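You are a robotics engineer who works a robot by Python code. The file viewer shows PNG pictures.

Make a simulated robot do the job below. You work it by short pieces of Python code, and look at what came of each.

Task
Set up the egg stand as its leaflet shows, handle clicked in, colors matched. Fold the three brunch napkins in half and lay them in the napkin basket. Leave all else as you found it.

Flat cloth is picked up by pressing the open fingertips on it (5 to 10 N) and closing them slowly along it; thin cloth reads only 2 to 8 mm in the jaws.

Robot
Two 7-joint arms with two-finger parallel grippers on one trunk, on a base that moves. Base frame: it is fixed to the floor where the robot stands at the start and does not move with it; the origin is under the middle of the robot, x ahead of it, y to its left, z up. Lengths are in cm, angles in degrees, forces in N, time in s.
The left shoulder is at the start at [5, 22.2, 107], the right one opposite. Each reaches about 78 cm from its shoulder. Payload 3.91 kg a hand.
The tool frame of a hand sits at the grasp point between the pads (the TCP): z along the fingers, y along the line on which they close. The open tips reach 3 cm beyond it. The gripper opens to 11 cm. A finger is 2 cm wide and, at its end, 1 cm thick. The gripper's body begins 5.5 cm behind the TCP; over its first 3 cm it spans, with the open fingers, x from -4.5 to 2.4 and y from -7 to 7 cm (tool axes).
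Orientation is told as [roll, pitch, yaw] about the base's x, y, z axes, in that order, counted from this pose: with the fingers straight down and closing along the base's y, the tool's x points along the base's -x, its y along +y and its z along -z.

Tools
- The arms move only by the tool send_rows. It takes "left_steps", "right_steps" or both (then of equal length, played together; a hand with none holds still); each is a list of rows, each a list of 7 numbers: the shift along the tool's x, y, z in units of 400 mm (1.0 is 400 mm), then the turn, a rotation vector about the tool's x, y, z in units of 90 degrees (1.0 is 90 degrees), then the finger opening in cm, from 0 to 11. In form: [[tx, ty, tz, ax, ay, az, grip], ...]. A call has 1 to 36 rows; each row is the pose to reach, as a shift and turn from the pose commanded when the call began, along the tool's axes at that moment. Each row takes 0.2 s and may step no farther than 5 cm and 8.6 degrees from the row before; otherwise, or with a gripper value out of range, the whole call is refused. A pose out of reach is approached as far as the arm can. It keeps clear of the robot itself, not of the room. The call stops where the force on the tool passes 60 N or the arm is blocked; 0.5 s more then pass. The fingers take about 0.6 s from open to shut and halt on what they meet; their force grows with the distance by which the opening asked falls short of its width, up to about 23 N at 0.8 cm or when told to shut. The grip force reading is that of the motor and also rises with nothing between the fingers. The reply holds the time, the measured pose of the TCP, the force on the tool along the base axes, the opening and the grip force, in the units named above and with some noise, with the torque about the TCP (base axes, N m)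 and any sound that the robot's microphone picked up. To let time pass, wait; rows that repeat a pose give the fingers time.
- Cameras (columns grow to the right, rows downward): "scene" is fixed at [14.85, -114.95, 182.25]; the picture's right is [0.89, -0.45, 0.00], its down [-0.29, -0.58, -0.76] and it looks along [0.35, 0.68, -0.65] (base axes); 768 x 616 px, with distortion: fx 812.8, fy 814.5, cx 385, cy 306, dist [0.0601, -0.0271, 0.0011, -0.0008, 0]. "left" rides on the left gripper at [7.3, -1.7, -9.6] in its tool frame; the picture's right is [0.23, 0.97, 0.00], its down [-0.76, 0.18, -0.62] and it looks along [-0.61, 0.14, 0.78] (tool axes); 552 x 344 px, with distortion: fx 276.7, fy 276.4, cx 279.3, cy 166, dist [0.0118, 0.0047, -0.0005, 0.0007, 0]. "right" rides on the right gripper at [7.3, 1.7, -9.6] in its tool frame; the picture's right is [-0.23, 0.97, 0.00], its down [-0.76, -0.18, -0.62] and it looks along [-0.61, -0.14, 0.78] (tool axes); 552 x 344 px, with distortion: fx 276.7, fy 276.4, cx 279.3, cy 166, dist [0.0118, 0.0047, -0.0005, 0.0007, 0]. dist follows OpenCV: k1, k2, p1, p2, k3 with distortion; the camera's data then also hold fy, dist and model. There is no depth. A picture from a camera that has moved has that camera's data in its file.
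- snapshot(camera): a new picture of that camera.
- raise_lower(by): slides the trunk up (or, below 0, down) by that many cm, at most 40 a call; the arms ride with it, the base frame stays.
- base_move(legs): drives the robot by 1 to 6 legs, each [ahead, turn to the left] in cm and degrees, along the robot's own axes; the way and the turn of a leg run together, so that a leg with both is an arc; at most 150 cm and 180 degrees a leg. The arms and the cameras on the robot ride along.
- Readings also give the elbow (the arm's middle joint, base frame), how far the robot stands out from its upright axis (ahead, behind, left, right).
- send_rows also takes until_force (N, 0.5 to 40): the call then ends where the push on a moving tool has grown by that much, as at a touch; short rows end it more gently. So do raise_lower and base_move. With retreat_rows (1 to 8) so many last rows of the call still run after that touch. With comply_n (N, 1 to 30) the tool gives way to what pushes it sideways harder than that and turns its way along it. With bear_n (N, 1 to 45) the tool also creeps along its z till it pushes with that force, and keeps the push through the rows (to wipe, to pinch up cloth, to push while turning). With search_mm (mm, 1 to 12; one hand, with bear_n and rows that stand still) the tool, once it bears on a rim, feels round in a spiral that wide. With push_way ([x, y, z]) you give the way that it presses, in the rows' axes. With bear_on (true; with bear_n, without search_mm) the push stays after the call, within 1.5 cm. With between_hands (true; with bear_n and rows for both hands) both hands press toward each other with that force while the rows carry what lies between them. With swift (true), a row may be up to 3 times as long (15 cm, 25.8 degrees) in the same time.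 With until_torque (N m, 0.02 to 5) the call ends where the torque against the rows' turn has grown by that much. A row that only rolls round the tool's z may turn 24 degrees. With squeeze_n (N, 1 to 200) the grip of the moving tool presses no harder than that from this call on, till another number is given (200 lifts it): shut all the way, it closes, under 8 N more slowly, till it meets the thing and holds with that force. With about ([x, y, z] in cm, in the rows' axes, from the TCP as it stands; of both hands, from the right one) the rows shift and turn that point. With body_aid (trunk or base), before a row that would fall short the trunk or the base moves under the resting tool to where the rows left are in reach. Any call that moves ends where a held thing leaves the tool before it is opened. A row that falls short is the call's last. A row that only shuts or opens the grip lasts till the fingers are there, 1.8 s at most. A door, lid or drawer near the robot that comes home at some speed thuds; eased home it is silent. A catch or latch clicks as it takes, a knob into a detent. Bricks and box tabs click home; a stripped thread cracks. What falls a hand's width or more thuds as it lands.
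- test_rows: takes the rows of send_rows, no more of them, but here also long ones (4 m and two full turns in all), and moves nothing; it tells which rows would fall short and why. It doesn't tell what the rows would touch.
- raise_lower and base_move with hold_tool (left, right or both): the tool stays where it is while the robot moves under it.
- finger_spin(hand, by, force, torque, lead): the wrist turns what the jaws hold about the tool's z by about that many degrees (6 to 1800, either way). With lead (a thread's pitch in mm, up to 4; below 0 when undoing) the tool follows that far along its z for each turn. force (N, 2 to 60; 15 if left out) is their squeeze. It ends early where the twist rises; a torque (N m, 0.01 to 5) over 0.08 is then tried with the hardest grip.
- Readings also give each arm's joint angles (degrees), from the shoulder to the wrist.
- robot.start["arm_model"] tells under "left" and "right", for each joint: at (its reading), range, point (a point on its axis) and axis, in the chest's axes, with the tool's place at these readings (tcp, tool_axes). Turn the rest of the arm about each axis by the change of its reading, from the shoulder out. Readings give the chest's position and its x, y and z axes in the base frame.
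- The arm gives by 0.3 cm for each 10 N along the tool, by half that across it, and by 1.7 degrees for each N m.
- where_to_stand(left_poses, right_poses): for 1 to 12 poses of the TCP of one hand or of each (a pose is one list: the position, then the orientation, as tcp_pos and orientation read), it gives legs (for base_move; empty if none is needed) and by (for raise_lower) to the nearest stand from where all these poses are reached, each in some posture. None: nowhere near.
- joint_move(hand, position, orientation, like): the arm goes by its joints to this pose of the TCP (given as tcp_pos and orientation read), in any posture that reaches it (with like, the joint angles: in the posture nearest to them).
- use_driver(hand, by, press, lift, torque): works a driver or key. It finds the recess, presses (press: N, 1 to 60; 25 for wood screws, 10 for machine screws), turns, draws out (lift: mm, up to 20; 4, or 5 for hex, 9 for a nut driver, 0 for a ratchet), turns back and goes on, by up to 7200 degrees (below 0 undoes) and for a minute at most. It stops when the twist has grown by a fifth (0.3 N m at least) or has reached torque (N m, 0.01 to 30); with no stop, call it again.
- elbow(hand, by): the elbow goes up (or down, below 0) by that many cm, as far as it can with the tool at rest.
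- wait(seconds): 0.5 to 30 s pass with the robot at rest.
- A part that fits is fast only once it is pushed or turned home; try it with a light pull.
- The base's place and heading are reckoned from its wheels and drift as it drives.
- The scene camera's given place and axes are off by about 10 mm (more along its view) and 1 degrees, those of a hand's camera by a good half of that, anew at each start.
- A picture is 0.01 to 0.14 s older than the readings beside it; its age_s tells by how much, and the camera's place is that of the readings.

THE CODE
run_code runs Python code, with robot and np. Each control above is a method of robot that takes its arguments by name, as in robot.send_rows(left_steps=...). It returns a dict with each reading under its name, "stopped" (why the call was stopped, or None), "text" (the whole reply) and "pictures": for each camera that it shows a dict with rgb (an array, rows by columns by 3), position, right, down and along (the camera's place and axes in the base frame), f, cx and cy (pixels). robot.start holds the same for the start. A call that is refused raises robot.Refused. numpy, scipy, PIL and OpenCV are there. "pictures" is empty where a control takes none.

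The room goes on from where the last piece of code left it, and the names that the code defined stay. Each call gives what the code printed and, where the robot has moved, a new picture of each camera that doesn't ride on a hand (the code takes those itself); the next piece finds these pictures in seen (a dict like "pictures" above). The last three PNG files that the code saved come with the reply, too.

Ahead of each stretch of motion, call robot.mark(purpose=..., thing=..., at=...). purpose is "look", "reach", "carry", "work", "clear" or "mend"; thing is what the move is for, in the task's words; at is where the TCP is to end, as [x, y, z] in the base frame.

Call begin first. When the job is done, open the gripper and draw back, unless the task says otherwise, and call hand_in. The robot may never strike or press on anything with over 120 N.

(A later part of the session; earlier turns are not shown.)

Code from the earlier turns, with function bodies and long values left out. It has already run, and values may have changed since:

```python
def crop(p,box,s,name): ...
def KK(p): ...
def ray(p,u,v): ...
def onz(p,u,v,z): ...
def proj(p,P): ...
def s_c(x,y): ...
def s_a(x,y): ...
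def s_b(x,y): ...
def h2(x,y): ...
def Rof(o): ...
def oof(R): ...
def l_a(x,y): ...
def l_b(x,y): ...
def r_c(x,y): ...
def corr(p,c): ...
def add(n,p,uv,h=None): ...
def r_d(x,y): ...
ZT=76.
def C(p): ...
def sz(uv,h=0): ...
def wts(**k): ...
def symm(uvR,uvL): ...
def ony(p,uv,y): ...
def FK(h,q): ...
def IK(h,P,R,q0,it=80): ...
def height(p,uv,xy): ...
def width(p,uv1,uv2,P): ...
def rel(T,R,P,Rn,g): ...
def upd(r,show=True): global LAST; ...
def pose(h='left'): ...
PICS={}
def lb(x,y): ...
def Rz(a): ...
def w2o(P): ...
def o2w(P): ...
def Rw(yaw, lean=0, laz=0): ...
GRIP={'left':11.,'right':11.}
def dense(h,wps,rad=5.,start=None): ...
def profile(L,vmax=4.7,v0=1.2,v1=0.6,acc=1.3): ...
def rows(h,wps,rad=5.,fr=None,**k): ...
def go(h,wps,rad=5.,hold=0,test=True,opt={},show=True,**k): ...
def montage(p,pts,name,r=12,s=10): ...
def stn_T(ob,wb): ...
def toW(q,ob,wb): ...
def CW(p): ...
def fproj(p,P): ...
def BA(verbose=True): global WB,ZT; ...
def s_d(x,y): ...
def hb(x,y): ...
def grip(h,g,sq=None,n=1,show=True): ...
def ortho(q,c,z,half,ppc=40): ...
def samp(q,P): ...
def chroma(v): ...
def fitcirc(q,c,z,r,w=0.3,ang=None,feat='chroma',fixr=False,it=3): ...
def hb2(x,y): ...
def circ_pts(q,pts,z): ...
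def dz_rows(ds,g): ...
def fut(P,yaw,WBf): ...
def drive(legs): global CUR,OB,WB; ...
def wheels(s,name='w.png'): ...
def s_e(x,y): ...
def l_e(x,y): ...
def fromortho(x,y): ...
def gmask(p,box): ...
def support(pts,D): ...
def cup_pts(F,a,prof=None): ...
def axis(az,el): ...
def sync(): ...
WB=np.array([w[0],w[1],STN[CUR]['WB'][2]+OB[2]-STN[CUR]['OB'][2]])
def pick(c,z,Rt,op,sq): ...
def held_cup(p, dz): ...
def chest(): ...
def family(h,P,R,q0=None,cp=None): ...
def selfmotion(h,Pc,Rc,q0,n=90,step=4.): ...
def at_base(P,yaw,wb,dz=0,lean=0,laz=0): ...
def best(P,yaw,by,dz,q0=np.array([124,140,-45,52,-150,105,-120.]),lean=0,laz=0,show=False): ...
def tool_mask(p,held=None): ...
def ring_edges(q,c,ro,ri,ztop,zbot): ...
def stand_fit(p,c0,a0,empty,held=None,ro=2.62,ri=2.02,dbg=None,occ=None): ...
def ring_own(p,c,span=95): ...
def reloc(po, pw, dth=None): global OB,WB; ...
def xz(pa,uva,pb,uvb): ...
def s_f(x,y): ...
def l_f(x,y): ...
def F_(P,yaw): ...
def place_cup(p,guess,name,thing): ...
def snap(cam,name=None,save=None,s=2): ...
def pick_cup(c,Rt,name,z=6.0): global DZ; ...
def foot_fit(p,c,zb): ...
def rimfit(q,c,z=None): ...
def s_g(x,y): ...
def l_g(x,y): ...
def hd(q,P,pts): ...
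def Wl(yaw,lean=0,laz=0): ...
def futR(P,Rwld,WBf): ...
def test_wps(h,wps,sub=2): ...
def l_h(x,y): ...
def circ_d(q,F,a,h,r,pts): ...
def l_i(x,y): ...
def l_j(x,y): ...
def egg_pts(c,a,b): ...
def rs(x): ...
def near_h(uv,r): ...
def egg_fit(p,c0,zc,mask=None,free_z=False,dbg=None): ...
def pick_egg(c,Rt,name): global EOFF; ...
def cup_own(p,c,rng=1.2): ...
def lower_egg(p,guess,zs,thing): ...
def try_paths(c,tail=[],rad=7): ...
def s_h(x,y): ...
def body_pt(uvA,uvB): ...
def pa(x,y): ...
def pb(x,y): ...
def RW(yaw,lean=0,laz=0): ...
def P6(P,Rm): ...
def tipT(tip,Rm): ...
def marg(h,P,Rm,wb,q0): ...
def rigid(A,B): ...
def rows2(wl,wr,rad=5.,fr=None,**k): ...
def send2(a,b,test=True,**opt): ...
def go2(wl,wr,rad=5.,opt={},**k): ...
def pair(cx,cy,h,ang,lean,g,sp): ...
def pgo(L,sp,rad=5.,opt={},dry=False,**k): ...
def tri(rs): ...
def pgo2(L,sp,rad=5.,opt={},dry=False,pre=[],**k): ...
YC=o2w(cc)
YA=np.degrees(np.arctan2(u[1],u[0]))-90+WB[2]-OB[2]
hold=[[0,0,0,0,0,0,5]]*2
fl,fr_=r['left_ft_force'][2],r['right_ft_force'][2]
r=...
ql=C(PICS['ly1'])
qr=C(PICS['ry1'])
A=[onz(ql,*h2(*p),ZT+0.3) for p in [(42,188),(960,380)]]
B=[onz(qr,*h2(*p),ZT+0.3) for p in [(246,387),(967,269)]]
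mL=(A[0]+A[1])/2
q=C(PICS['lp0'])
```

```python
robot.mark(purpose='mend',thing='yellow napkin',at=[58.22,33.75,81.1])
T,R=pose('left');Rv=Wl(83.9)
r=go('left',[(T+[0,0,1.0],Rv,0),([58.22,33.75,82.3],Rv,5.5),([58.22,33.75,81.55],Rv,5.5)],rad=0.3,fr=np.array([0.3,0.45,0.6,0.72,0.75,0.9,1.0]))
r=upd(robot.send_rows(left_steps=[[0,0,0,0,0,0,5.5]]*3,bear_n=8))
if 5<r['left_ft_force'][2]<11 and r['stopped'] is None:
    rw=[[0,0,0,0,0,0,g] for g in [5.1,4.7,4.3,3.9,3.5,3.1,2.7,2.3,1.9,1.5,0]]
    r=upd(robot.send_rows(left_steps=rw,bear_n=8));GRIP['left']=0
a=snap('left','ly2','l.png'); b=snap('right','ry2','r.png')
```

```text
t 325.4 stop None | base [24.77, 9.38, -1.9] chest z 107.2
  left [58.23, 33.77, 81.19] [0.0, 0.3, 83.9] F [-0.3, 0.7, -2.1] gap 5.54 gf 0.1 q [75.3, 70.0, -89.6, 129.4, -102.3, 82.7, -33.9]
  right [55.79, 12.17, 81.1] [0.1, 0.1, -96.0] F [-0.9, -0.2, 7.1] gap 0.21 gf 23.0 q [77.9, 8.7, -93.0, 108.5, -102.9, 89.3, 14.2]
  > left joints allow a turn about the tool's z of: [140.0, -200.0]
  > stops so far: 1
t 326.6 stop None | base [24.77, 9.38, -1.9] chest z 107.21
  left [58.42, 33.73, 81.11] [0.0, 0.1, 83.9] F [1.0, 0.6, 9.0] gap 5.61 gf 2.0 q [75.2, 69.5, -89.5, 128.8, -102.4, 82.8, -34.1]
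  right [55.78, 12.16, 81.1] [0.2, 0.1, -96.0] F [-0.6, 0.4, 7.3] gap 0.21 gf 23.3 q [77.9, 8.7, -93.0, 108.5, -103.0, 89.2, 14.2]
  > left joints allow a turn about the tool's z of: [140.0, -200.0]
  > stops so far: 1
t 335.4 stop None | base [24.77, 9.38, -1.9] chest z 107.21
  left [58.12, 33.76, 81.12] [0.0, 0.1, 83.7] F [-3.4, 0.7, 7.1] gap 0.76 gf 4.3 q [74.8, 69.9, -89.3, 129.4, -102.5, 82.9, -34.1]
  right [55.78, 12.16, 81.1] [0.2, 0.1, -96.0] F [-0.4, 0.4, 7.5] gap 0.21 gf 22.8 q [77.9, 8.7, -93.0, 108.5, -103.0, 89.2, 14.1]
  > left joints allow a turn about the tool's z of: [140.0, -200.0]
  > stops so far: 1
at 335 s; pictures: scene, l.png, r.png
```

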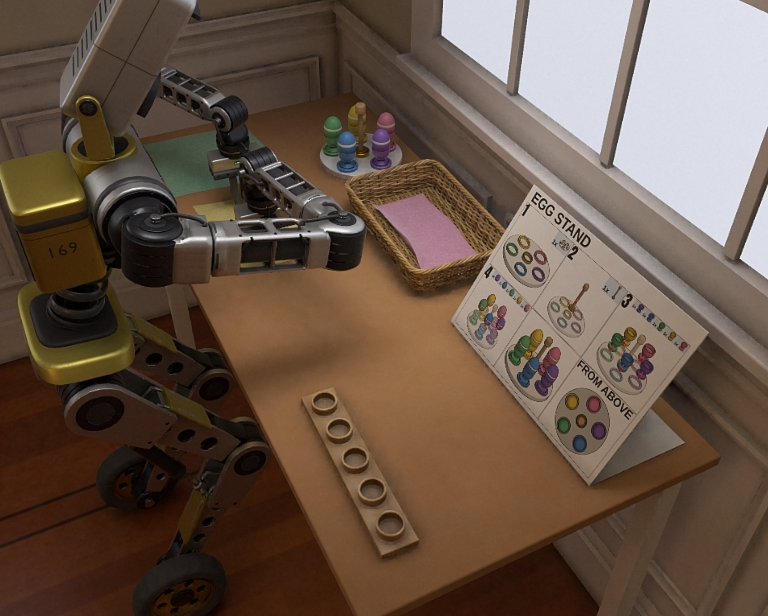

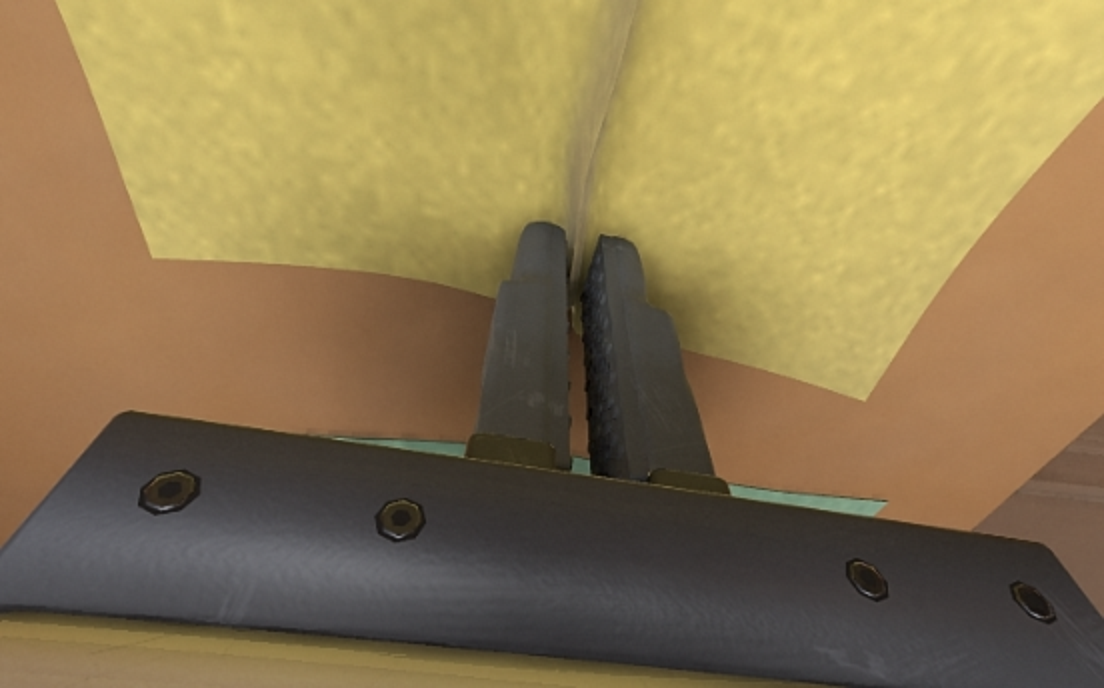

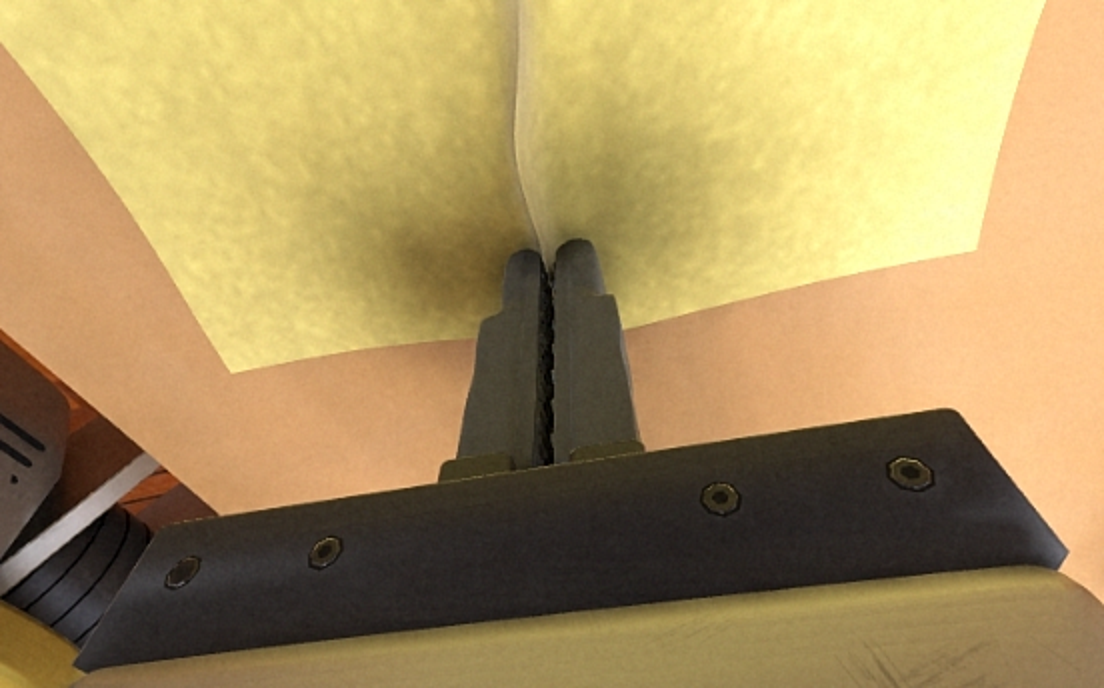

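```python
ql=C(PICS['ly2']);qr=C(PICS['ry2'])
A=[onz(ql,*h2(*p),ZT+0.3) for p in [(151,258),(865,401)]];B=[onz(qr,*h2(*p),ZT+0.3) for p in [(231,373),(977,249)]]
TL,TR=pose('left')[0],pose('right')[0];u=(TL-TR);u[2]=0;SP=np.linalg.norm(u);u/=SP;n=np.array([u[1],-u[0],0])
print([round(float((a_-TL)@n),2) for a_ in A],[round(float((b_-TR)@n),2) for b_ in B],SP,[round(float((a_-TL)@u),2) for a_ in A],[round(float((b_-TR)@u),2) for b_ in B])
robot.mark(purpose='work',thing='yellow napkin',at=[58.2,33.8,98.5])
rw=[[0,0,-d/40,0,0,0,0] for d in (0.2,0.35,0.5)]
r=send2(rw,rw,test=False)
```

```text
[10.55, -10.34] [-10.97, 11.18] 21.72638027836206 [2.39, 2.94] [-1.24, -1.74]
t 336.6 stop None | base [24.77, 9.38, -1.9] chest z 107.2
  left [58.23, 33.77, 81.28] [0.1, 0.2, 83.7] F [-0.2, 0.7, -2.2] gap 0.22 gf 21.3 q [75.0, 69.9, -89.0, 129.4, -102.2, 83.1, -34.2]
  right [55.78, 12.12, 81.33] [0.2, 0.1, -96.1] F [1.4, -1.1, -0.3] gap 0.21 gf 23.1 q [78.2, 8.8, -92.7, 108.8, -102.7, 89.5, 14.4]
  > left joints allow a turn about the tool's z of: [140.0, -200.0]
  > right joints allow a turn about the tool's z of: [170.0, -180.0]
  > stops so far: 1
at 337 s; pictures: scene
```

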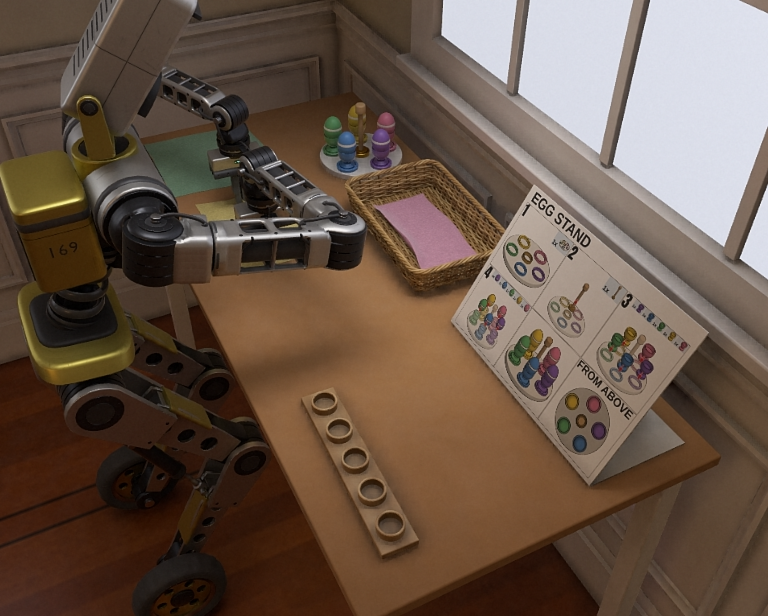

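```python
cw=o2w((pose('left')[0]+pose('right')[0])/2);SP=21.65
robot.mark(purpose='carry',thing='yellow napkin',at=[float(x) for x in pair(94.4,5.7,14,-2.6,35,0,SP)[0][0]])
L=[(cw[0],cw[1],12.5,-4.3,0,0),(63,19.5,21.5,-4,9,0),(80,7.5,22,-3,24,0),(92,5.8,20.5,-2.6,33,0),(94.4,5.7,14,-2.6,35,0)]
v=np.array([0.8,1.4,2,2.5,2.7,2.9,3.1,3.3,3.5,3.6,3.6,3.6,3.6,3.6,3.6,3.6,3.5,3.3,3,2.6,2.2,1.8,1.3,0.8])
r=pgo(L,SP,fr=np.cumsum(v)/v.sum())
a=snap('left','ly3','l.png'); b=snap('right','ry3','r.png'); c=snap('scene','sy3'); crop(c,(280,100,540,320),4,'s.png')
```

```text
24 rows, spacing [21.65 21.78]
t 341.9 stop None | base [24.77, 9.38, -1.9] chest z 107.17
  left [94.8, 13.25, 94.05] [-34.8, 0.0, 85.5] F [-1.6, 0.8, -1.8] gap 0.22 gf 21.7 q [90.7, 4.5, -84.6, 41.5, -114.3, 65.8, -51.9]
  right [92.98, -8.29, 94.12] [35.0, -0.2, -94.7] F [-0.8, -0.6, -1.5] gap 0.21 gf 22.7 q [91.8, 19.6, -88.0, 56.5, -113.6, 66.7, -46.1]
  > left joints allow a turn about the tool's z of: [120.0, -230.0]
  > right joints allow a turn about the tool's z of: [230.0, -120.0]
  > stops so far: 1
at 342 s; pictures: scene, l.png, r.png, s.png
```

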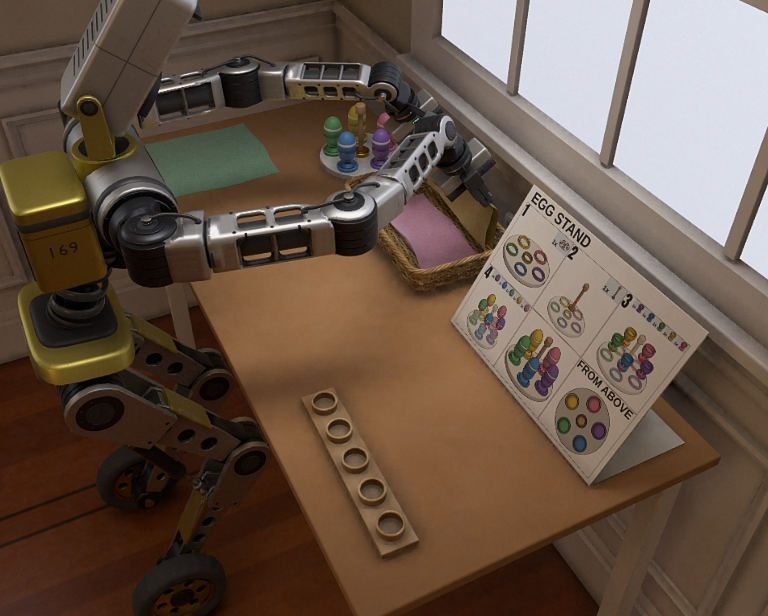

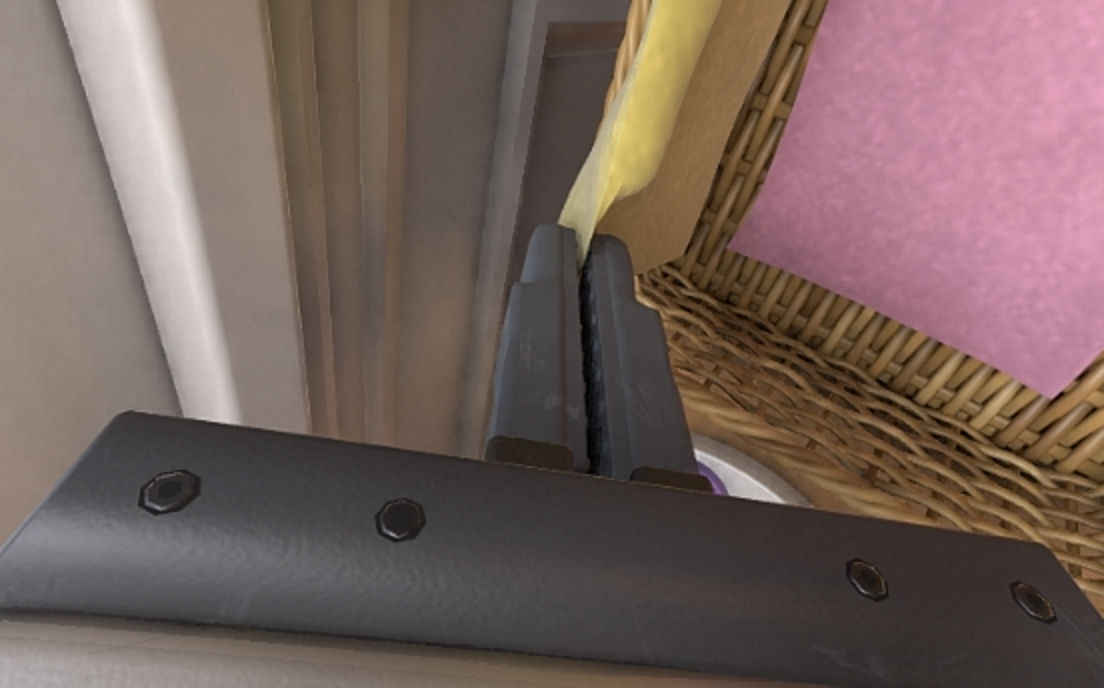

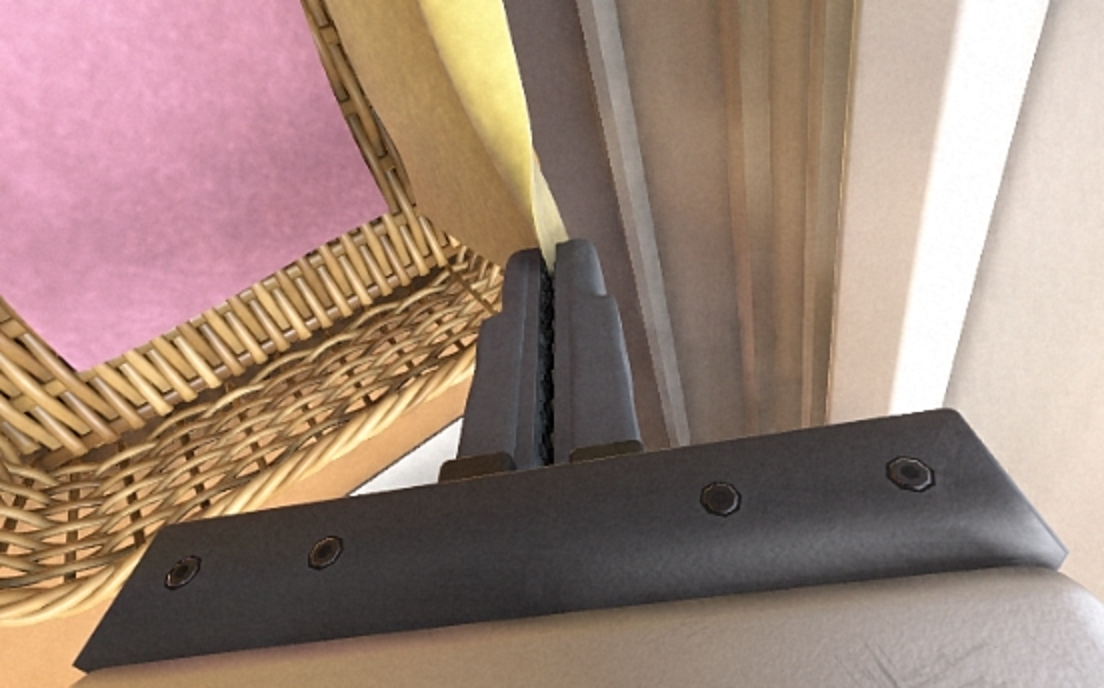

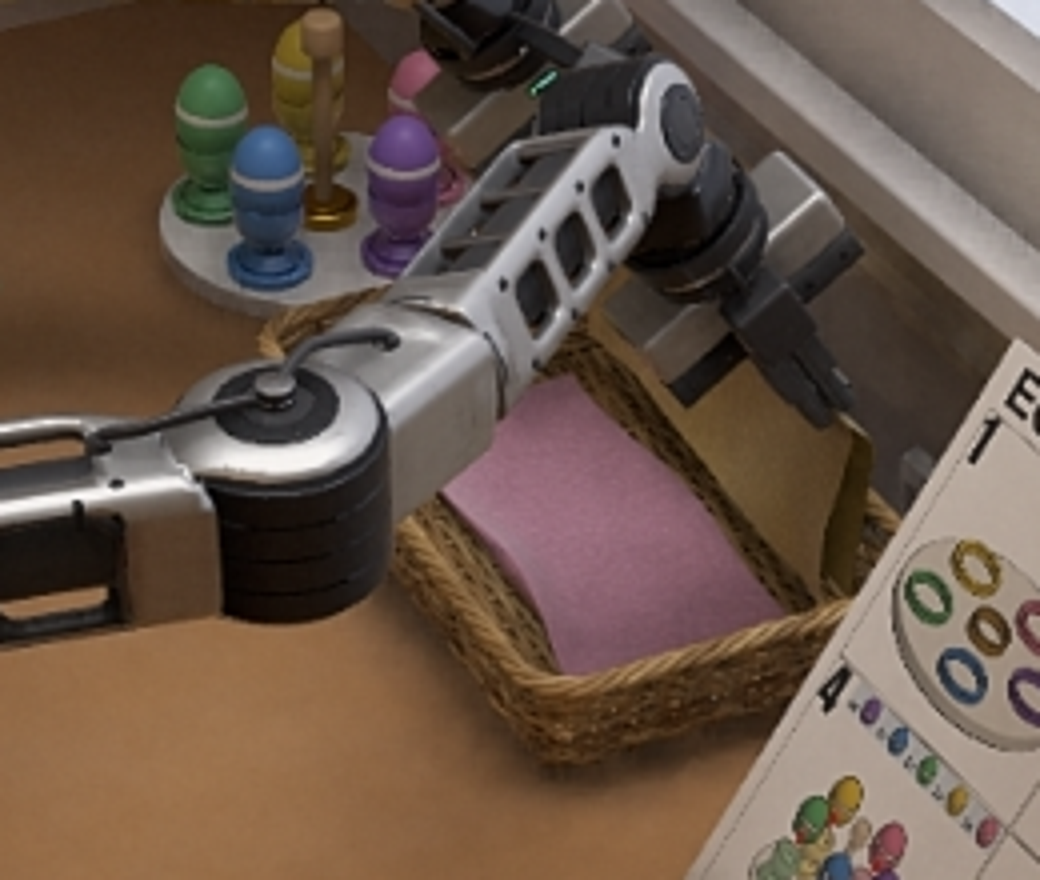

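```python
robot.mark(purpose='carry',thing='yellow napkin',at=[float(x) for x in pair(82.4,6.3,2.6,-2.6,15,0,SP)[0][0]])
r=pgo([(92.7,5.8,11.0,-2.6,34,0),(86.9,6.1,6.3,-2.6,26,0),(82.4,6.3,2.6,-2.6,15,0)],SP,rad=2,vmax=1.5,v0=0.8,v1=0.5,acc=0.4)
a=snap('left','ly4','l.png'); b=snap('right','ry4','r.png'); c=snap('scene','sy4'); crop(c,(280,100,540,320),4,'s.png')
```

```text
14 rows, spacing [21.62 21.65]
t 345.5 stop None | base [24.77, 9.38, -1.9] chest z 107.17
  left [83.64, 14.25, 83.21] [-15.1, 0.0, 85.0] F [-0.1, 1.6, -0.2] gap 0.22 gf 21.2 q [82.1, 15.6, -87.6, 66.3, -108.5, 77.1, -40.7]
  right [81.86, -7.35, 83.25] [15.0, 0.1, -94.7] F [0.3, 0.7, 1.0] gap 0.21 gf 23.7 q [83.5, 28.0, -90.3, 75.9, -106.6, 75.9, -37.4]
  > left joints allow a turn about the tool's z of: [130.0, -220.0]
  > right joints allow a turn about the tool's z of: [230.0, -130.0]
  > stops so far: 1
at 346 s; pictures: scene, l.png, r.png, s.png
```

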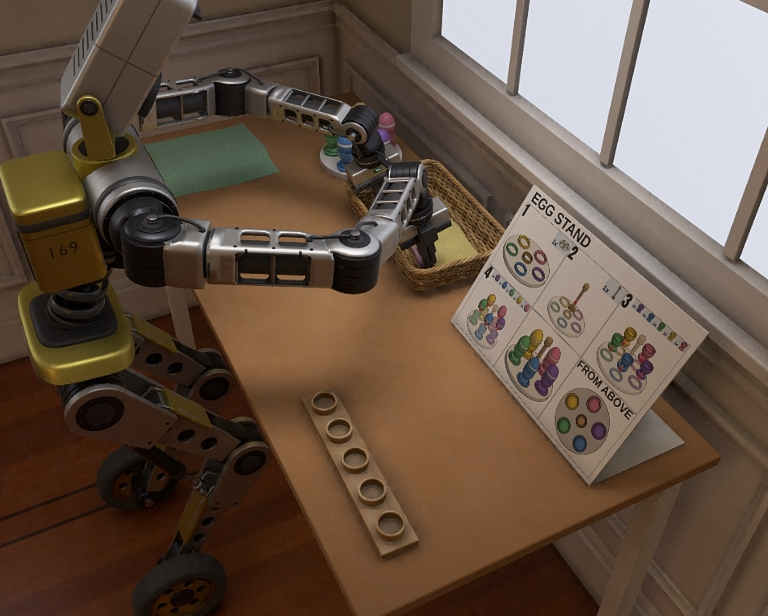

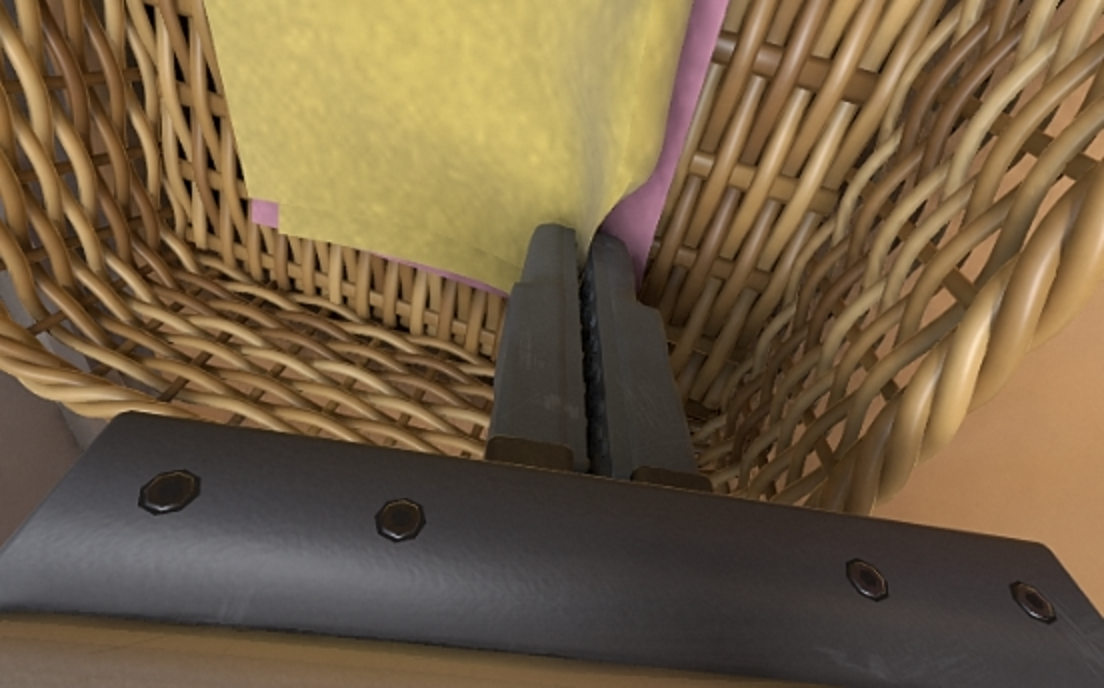

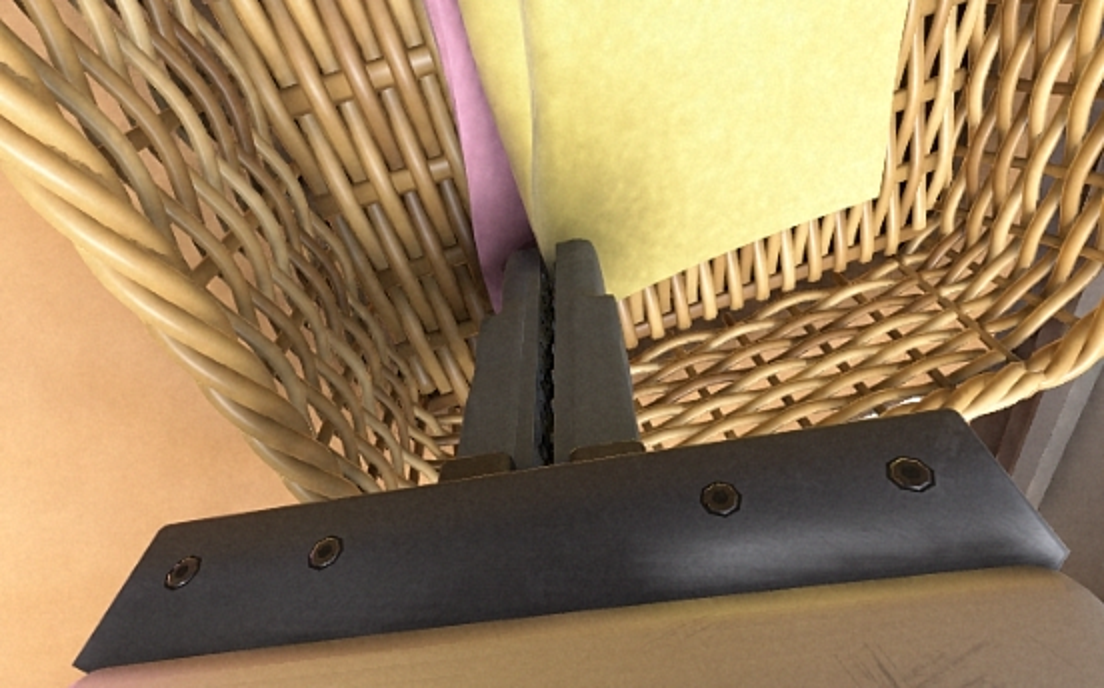

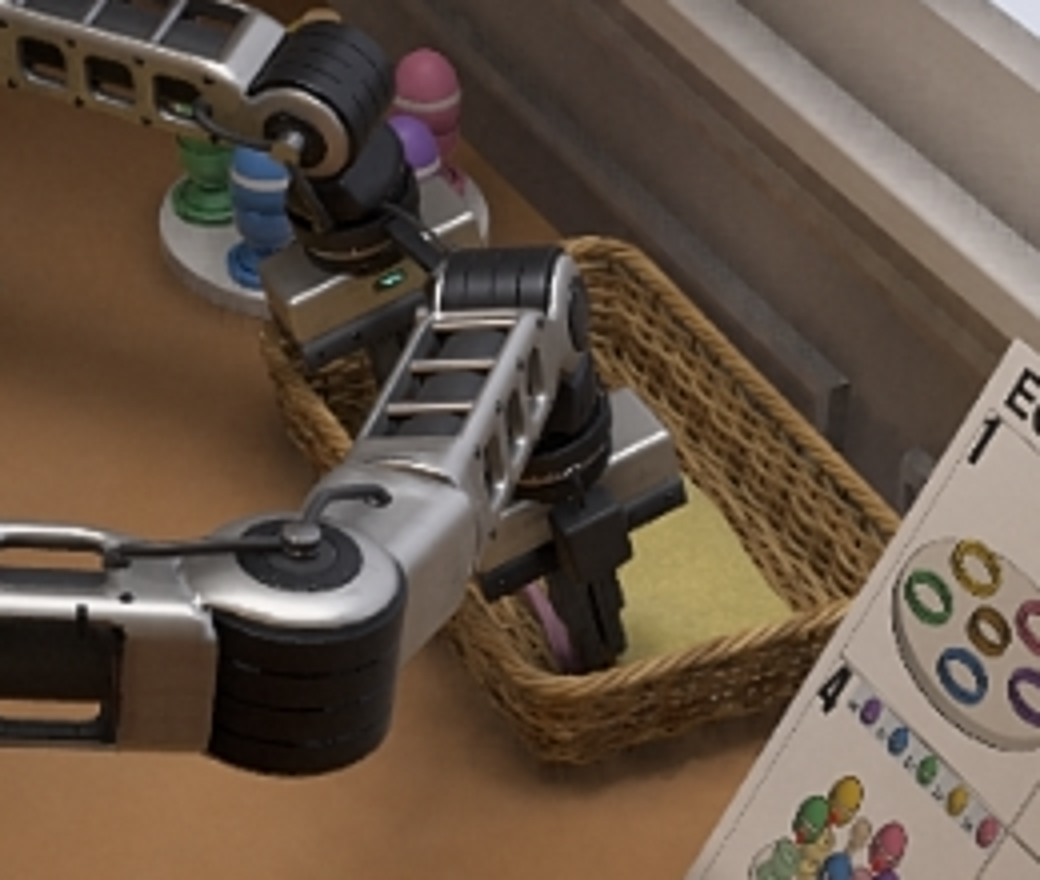

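```python
def arc(wb,s,th):
    a0=np.radians(wb[2]);t=np.radians(th)
    if abs(t)<1e-6: d=np.array([s,0])
    else: d=np.array([s*np.sin(t)/t,s*(1-np.cos(t))/t])
    return np.array([wb[0]+np.cos(a0)*d[0]-np.sin(a0)*d[1],wb[1]+np.sin(a0)*d[0]+np.cos(a0)*d[1],wb[2]+th])
def sh(wb):
    A=Rz(wb[2])[:2,:2];return wb[:2]+A@[5,22.2],wb[:2]+A@[5,-22.2]
def corner(wb): return max((wb[:2]+Rz(wb[2])[:2,:2]@[12,s*17])[0] for s in (1,-1))
gl=np.array([54.9,67.3]);gr=np.array([54.9,46.4])
for s,th in [(-3,22),(-4,25),(-4.5,28),(-5,30),(-6,33)]:
    w=arc(WB,s,th);l,r_=sh(w);print(s,th,np.round(w,1),np.linalg.norm(l-gl).round(1),np.linalg.norm(r_-gr).round(1),max(corner(arc(WB,s*k,th*k)) for k in np.linspace(0,1,11)).round(1))
print(robot.start['arm_model']['right'])
```

```text
-3 22 [20.5  9.5 22.2] 52.0 59.5 38.0
-4 25 [19.5  9.2 25.2] 53.9 59.1 37.6
-4.5 28 [19.1  9.  28.2] 55.4 58.5 37.7
-5 30 [18.6  8.8 30.2] 56.6 58.1 37.6
-6 33 [17.7  8.4 33.2] 58.7 57.7 37.1
{'at': [122.4, 10.5, 76.16, 106.52, 57.57, 87.18, 59.78], 'range': [[-66.0, 170.0], [-23.0, 147.0], [-147.0, 147.0], [2.0, 144.0], [-164.0, 164.0], [-115.0, 115.0], [-172.0, 172.0]], 'point': [[5.0, -15.78, 0.0], [5.0, -22.22, 0.0], [12.41, -23.85, 4.7], [29.15, -29.56, 15.89], [25.96, -38.41, 16.53], [16.12, -55.32, 15.61], [16.11, -55.33, 10.11]], 'axis': [[0.0, -1.0, 0.0], [0.5358, 0.0, -0.8443], [0.8302, -0.1822, 0.5268], [0.4834, -0.2352, -0.8432], [-0.5022, -0.8634, -0.0471], [0.8644, -0.5028, -0.0001], [-0.0012, -0.0018, -1.0]], 'slides': [False, False, False, False, False, False, False], 'tcp': [16.1, -55.35, -3.39], 'tool_axes': [[-1.0, -0.0006, 0.0012], [-0.0006, 1.0, -0.0018], [-0.0012, -0.0018, -1.0]]}
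at 346 s; pictures: none, as the robot has not moved
```

```python
def pairF(cx,cy,h,ang,lean,g,sp,WBf):
    u=np.array([-np.sin(np.radians(ang)),np.cos(np.radians(ang)),0]);c=np.array([cx,cy,ZT+h]);out=[]
    for s in (1,-1):
        Rw_=Wl(s*90+ang,lean,ang);P,Rm=futR(c+s*u*sp/2,Rw_,WBf);out.append((tipT(P,Rm),Rm,g))
    return out
def testF(seq):
    a,b=rows2([p[0] for p in seq],[p[1] for p in seq],3,fr=np.linspace(0,1,31)[1:])
    return robot.test_rows(left_steps=a,right_steps=b)['text']
W1=arc(arc(WB,-26,-8),21.5,35);W2=arc(W1,5.2,-30);print(W1,W2)
s1=[pair(81.5,6.5,13,-2.6,6,3,21.7),pair(70,12,14,-6,0,4,21.5),pairF(54.9,56.95,8,0,0,5.5,21,W1),pairF(54.9,56.95,0.2,0,0,5.5,21,W1)]
print(testF(s1))
s2=s1[:3]+[pairF(54.9,56.95,13,0,0,0,21,W1),pairF(56,45,21,-10,5,0,21,W1),pairF(80,7,22,-2.6,25,0,21,W2),pairF(92,6.4,21,-2.6,40,0,21,W2),pairF(94.4,6.3,14.3,-2.6,40,0,21,W2),pairF(86.9,6.7,6.6,-2.6,27,0,21,W2),pairF(82.4,6.9,3,-2.6,15,0,21,W2)]
print(testF(s2))
```

```text
[18.36 15.41 27.16] [23.38 16.49 -2.84]
every row is in reach
every row is in reach
at 346 s; pictures: scene
```

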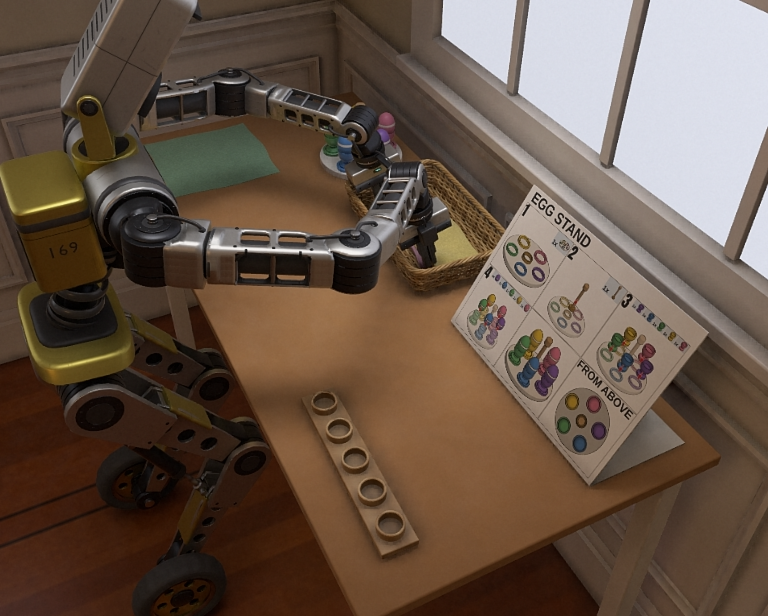

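```python
robot.mark(purpose='clear',thing='yellow napkin',at=[float(x) for x in pair(72,11,14,-8,0,5,21.5)[0][0]])
r=pgo2([(81.4,6.35,3.9,-2.6,9,2.4),(81,6.5,12.5,-2.6,6,3),(72,11,14,-8,0,5)],21.6,rad=3,pre=[1.6,2.4,2.4],v0=0.7,v1=1.0,vmax=3.8,acc=0.9)
a=snap('left','ly5','l.png'); b=snap('right','ry5','r.png'); c=snap('scene','sy5'); crop(c,(280,100,540,320),4,'s.png')
```

```text
13 rows
t 349.0 stop None | base [24.77, 9.38, -1.9] chest z 107.17
  left [75.23, 19.1, 94.67] [-0.1, 0.1, 79.9] F [-0.8, 0.9, -1.3] gap 5.12 gf 0.1 q [91.5, 26.7, -79.8, 82.3, -90.1, 100.8, -42.4]
  right [71.43, -2.19, 94.75] [-0.1, -0.3, -100.1] F [0.1, 0.4, -2.2] gap 5.11 gf 0.0 q [93.6, 27.3, -82.7, 89.7, -86.8, 99.3, -19.1]
  > left joints allow a turn about the tool's z of: [130.0, -210.0]
  > right joints allow a turn about the tool's z of: [190.0, -150.0]
  > stops so far: 1
at 349 s; pictures: scene, l.png, r.png, s.png
```

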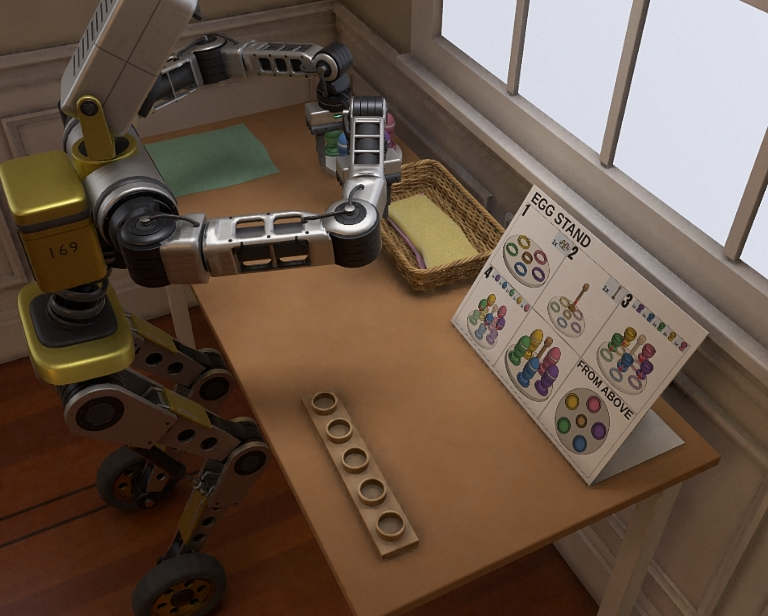

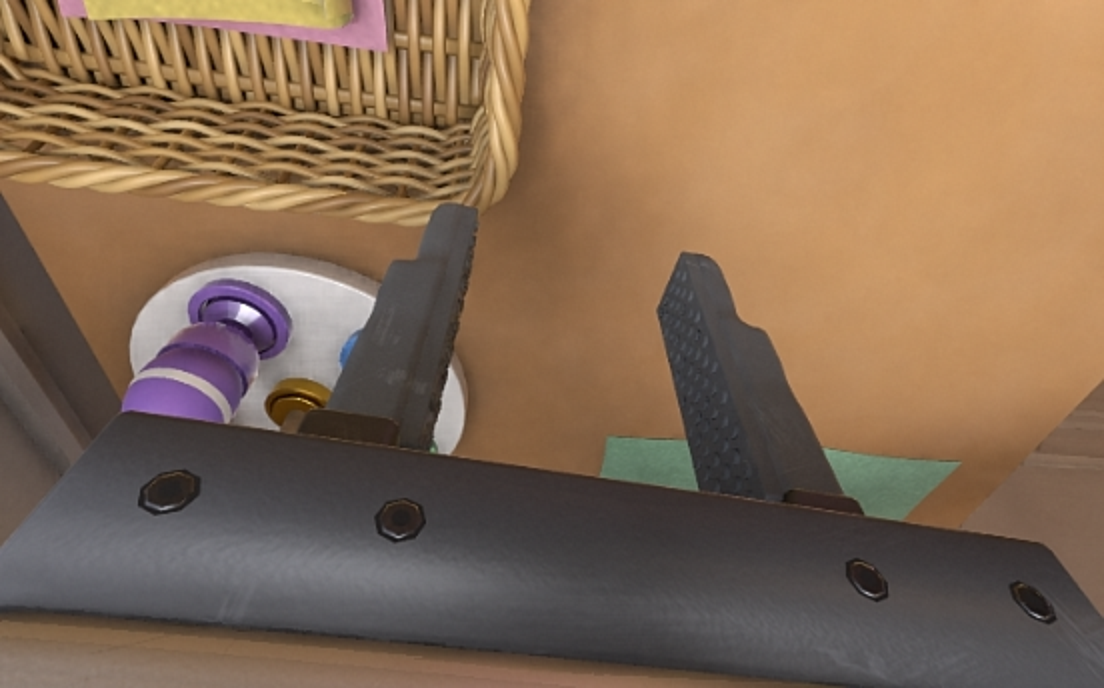

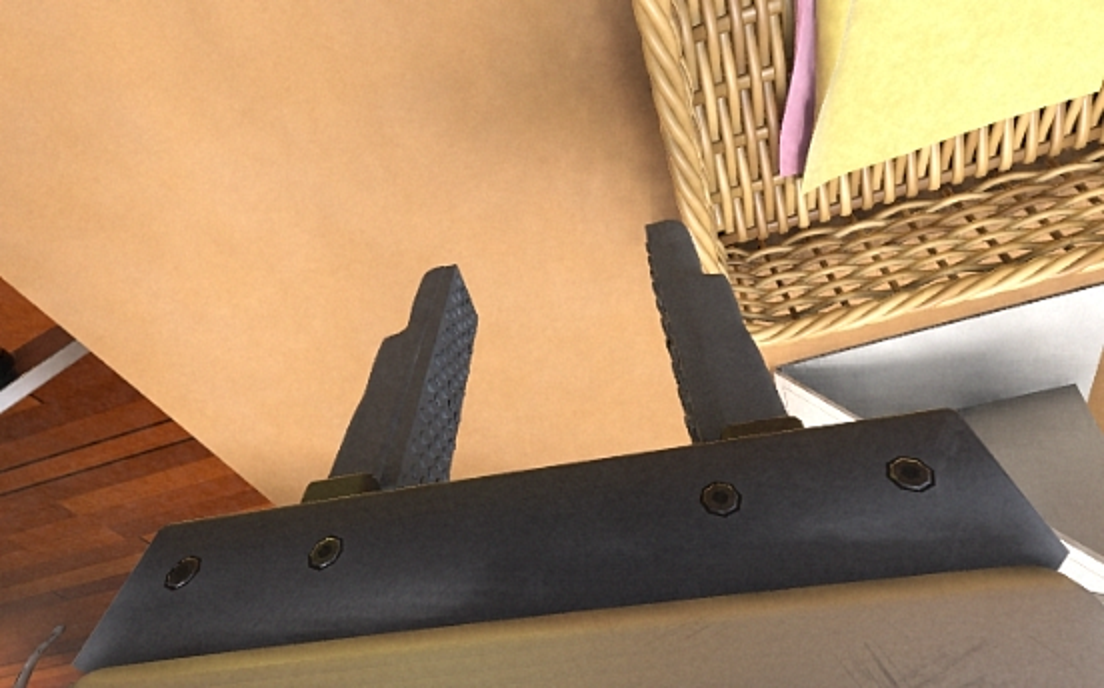

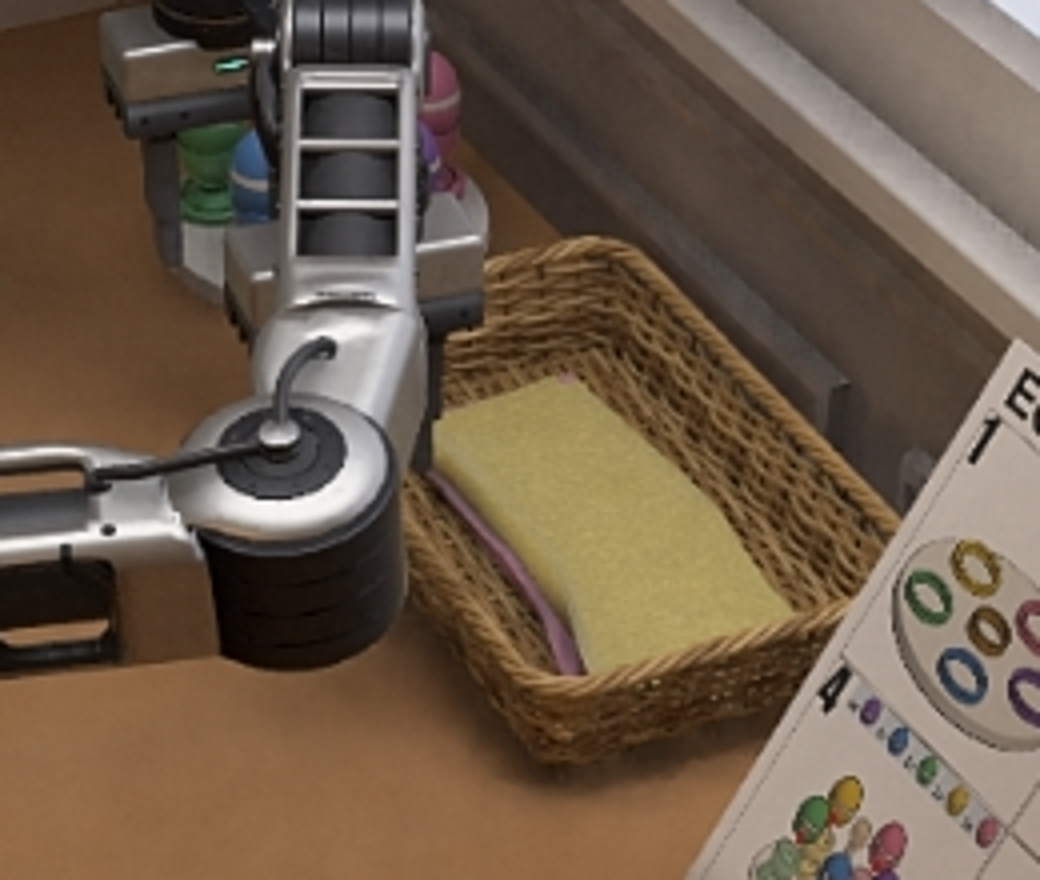

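```python
crop(PICS['ly5'],(10,0,230,70),6,'l.png');crop(PICS['ry5'],(360,0,552,120),6,'r.png');crop(PICS['sy5'],(370,180,490,280),10,'s.png')
ql=CW(PICS['ly5']);qr=CW(PICS['ry5'])
for h in (1.3,2,3):
    print(h,[np.round(onz(ql,*h2(*p),ZT+h)[:2],1) for p in [(88,17),(345,27),(388,50)]],[np.round(onz(qr,*h2(*p),ZT+h)[:2],1) for p in [(805,192),(783,175),(850,5),(815,5),(795,5)]])
```

```text
1.3 [array([92.5, 20. ]), array([82.6, 19.3]), array([81., 20.])] [array([80.7, -7.1]), array([79.8, -5.9]), array([83.1,  0.5]), array([81.8,  1. ]), array([81.1,  1.3])]
2 [array([92. , 19.8]), array([82.4, 19.2]), array([80.8, 19.8])] [array([80.5, -6.7]), array([79.6, -5.5]), array([82.9,  0.7]), array([81.6,  1.2]), array([80.9,  1.5])]
3 [array([91.3, 19.6]), array([82.1, 19. ]), array([80.5, 19.6])] [array([80.2, -6.1]), array([79.4, -4.9]), array([82.5,  1. ]), array([81.3,  1.5]), array([80.6,  1.7])]
at 349 s; pictures: l.png, r.png, s.png
```

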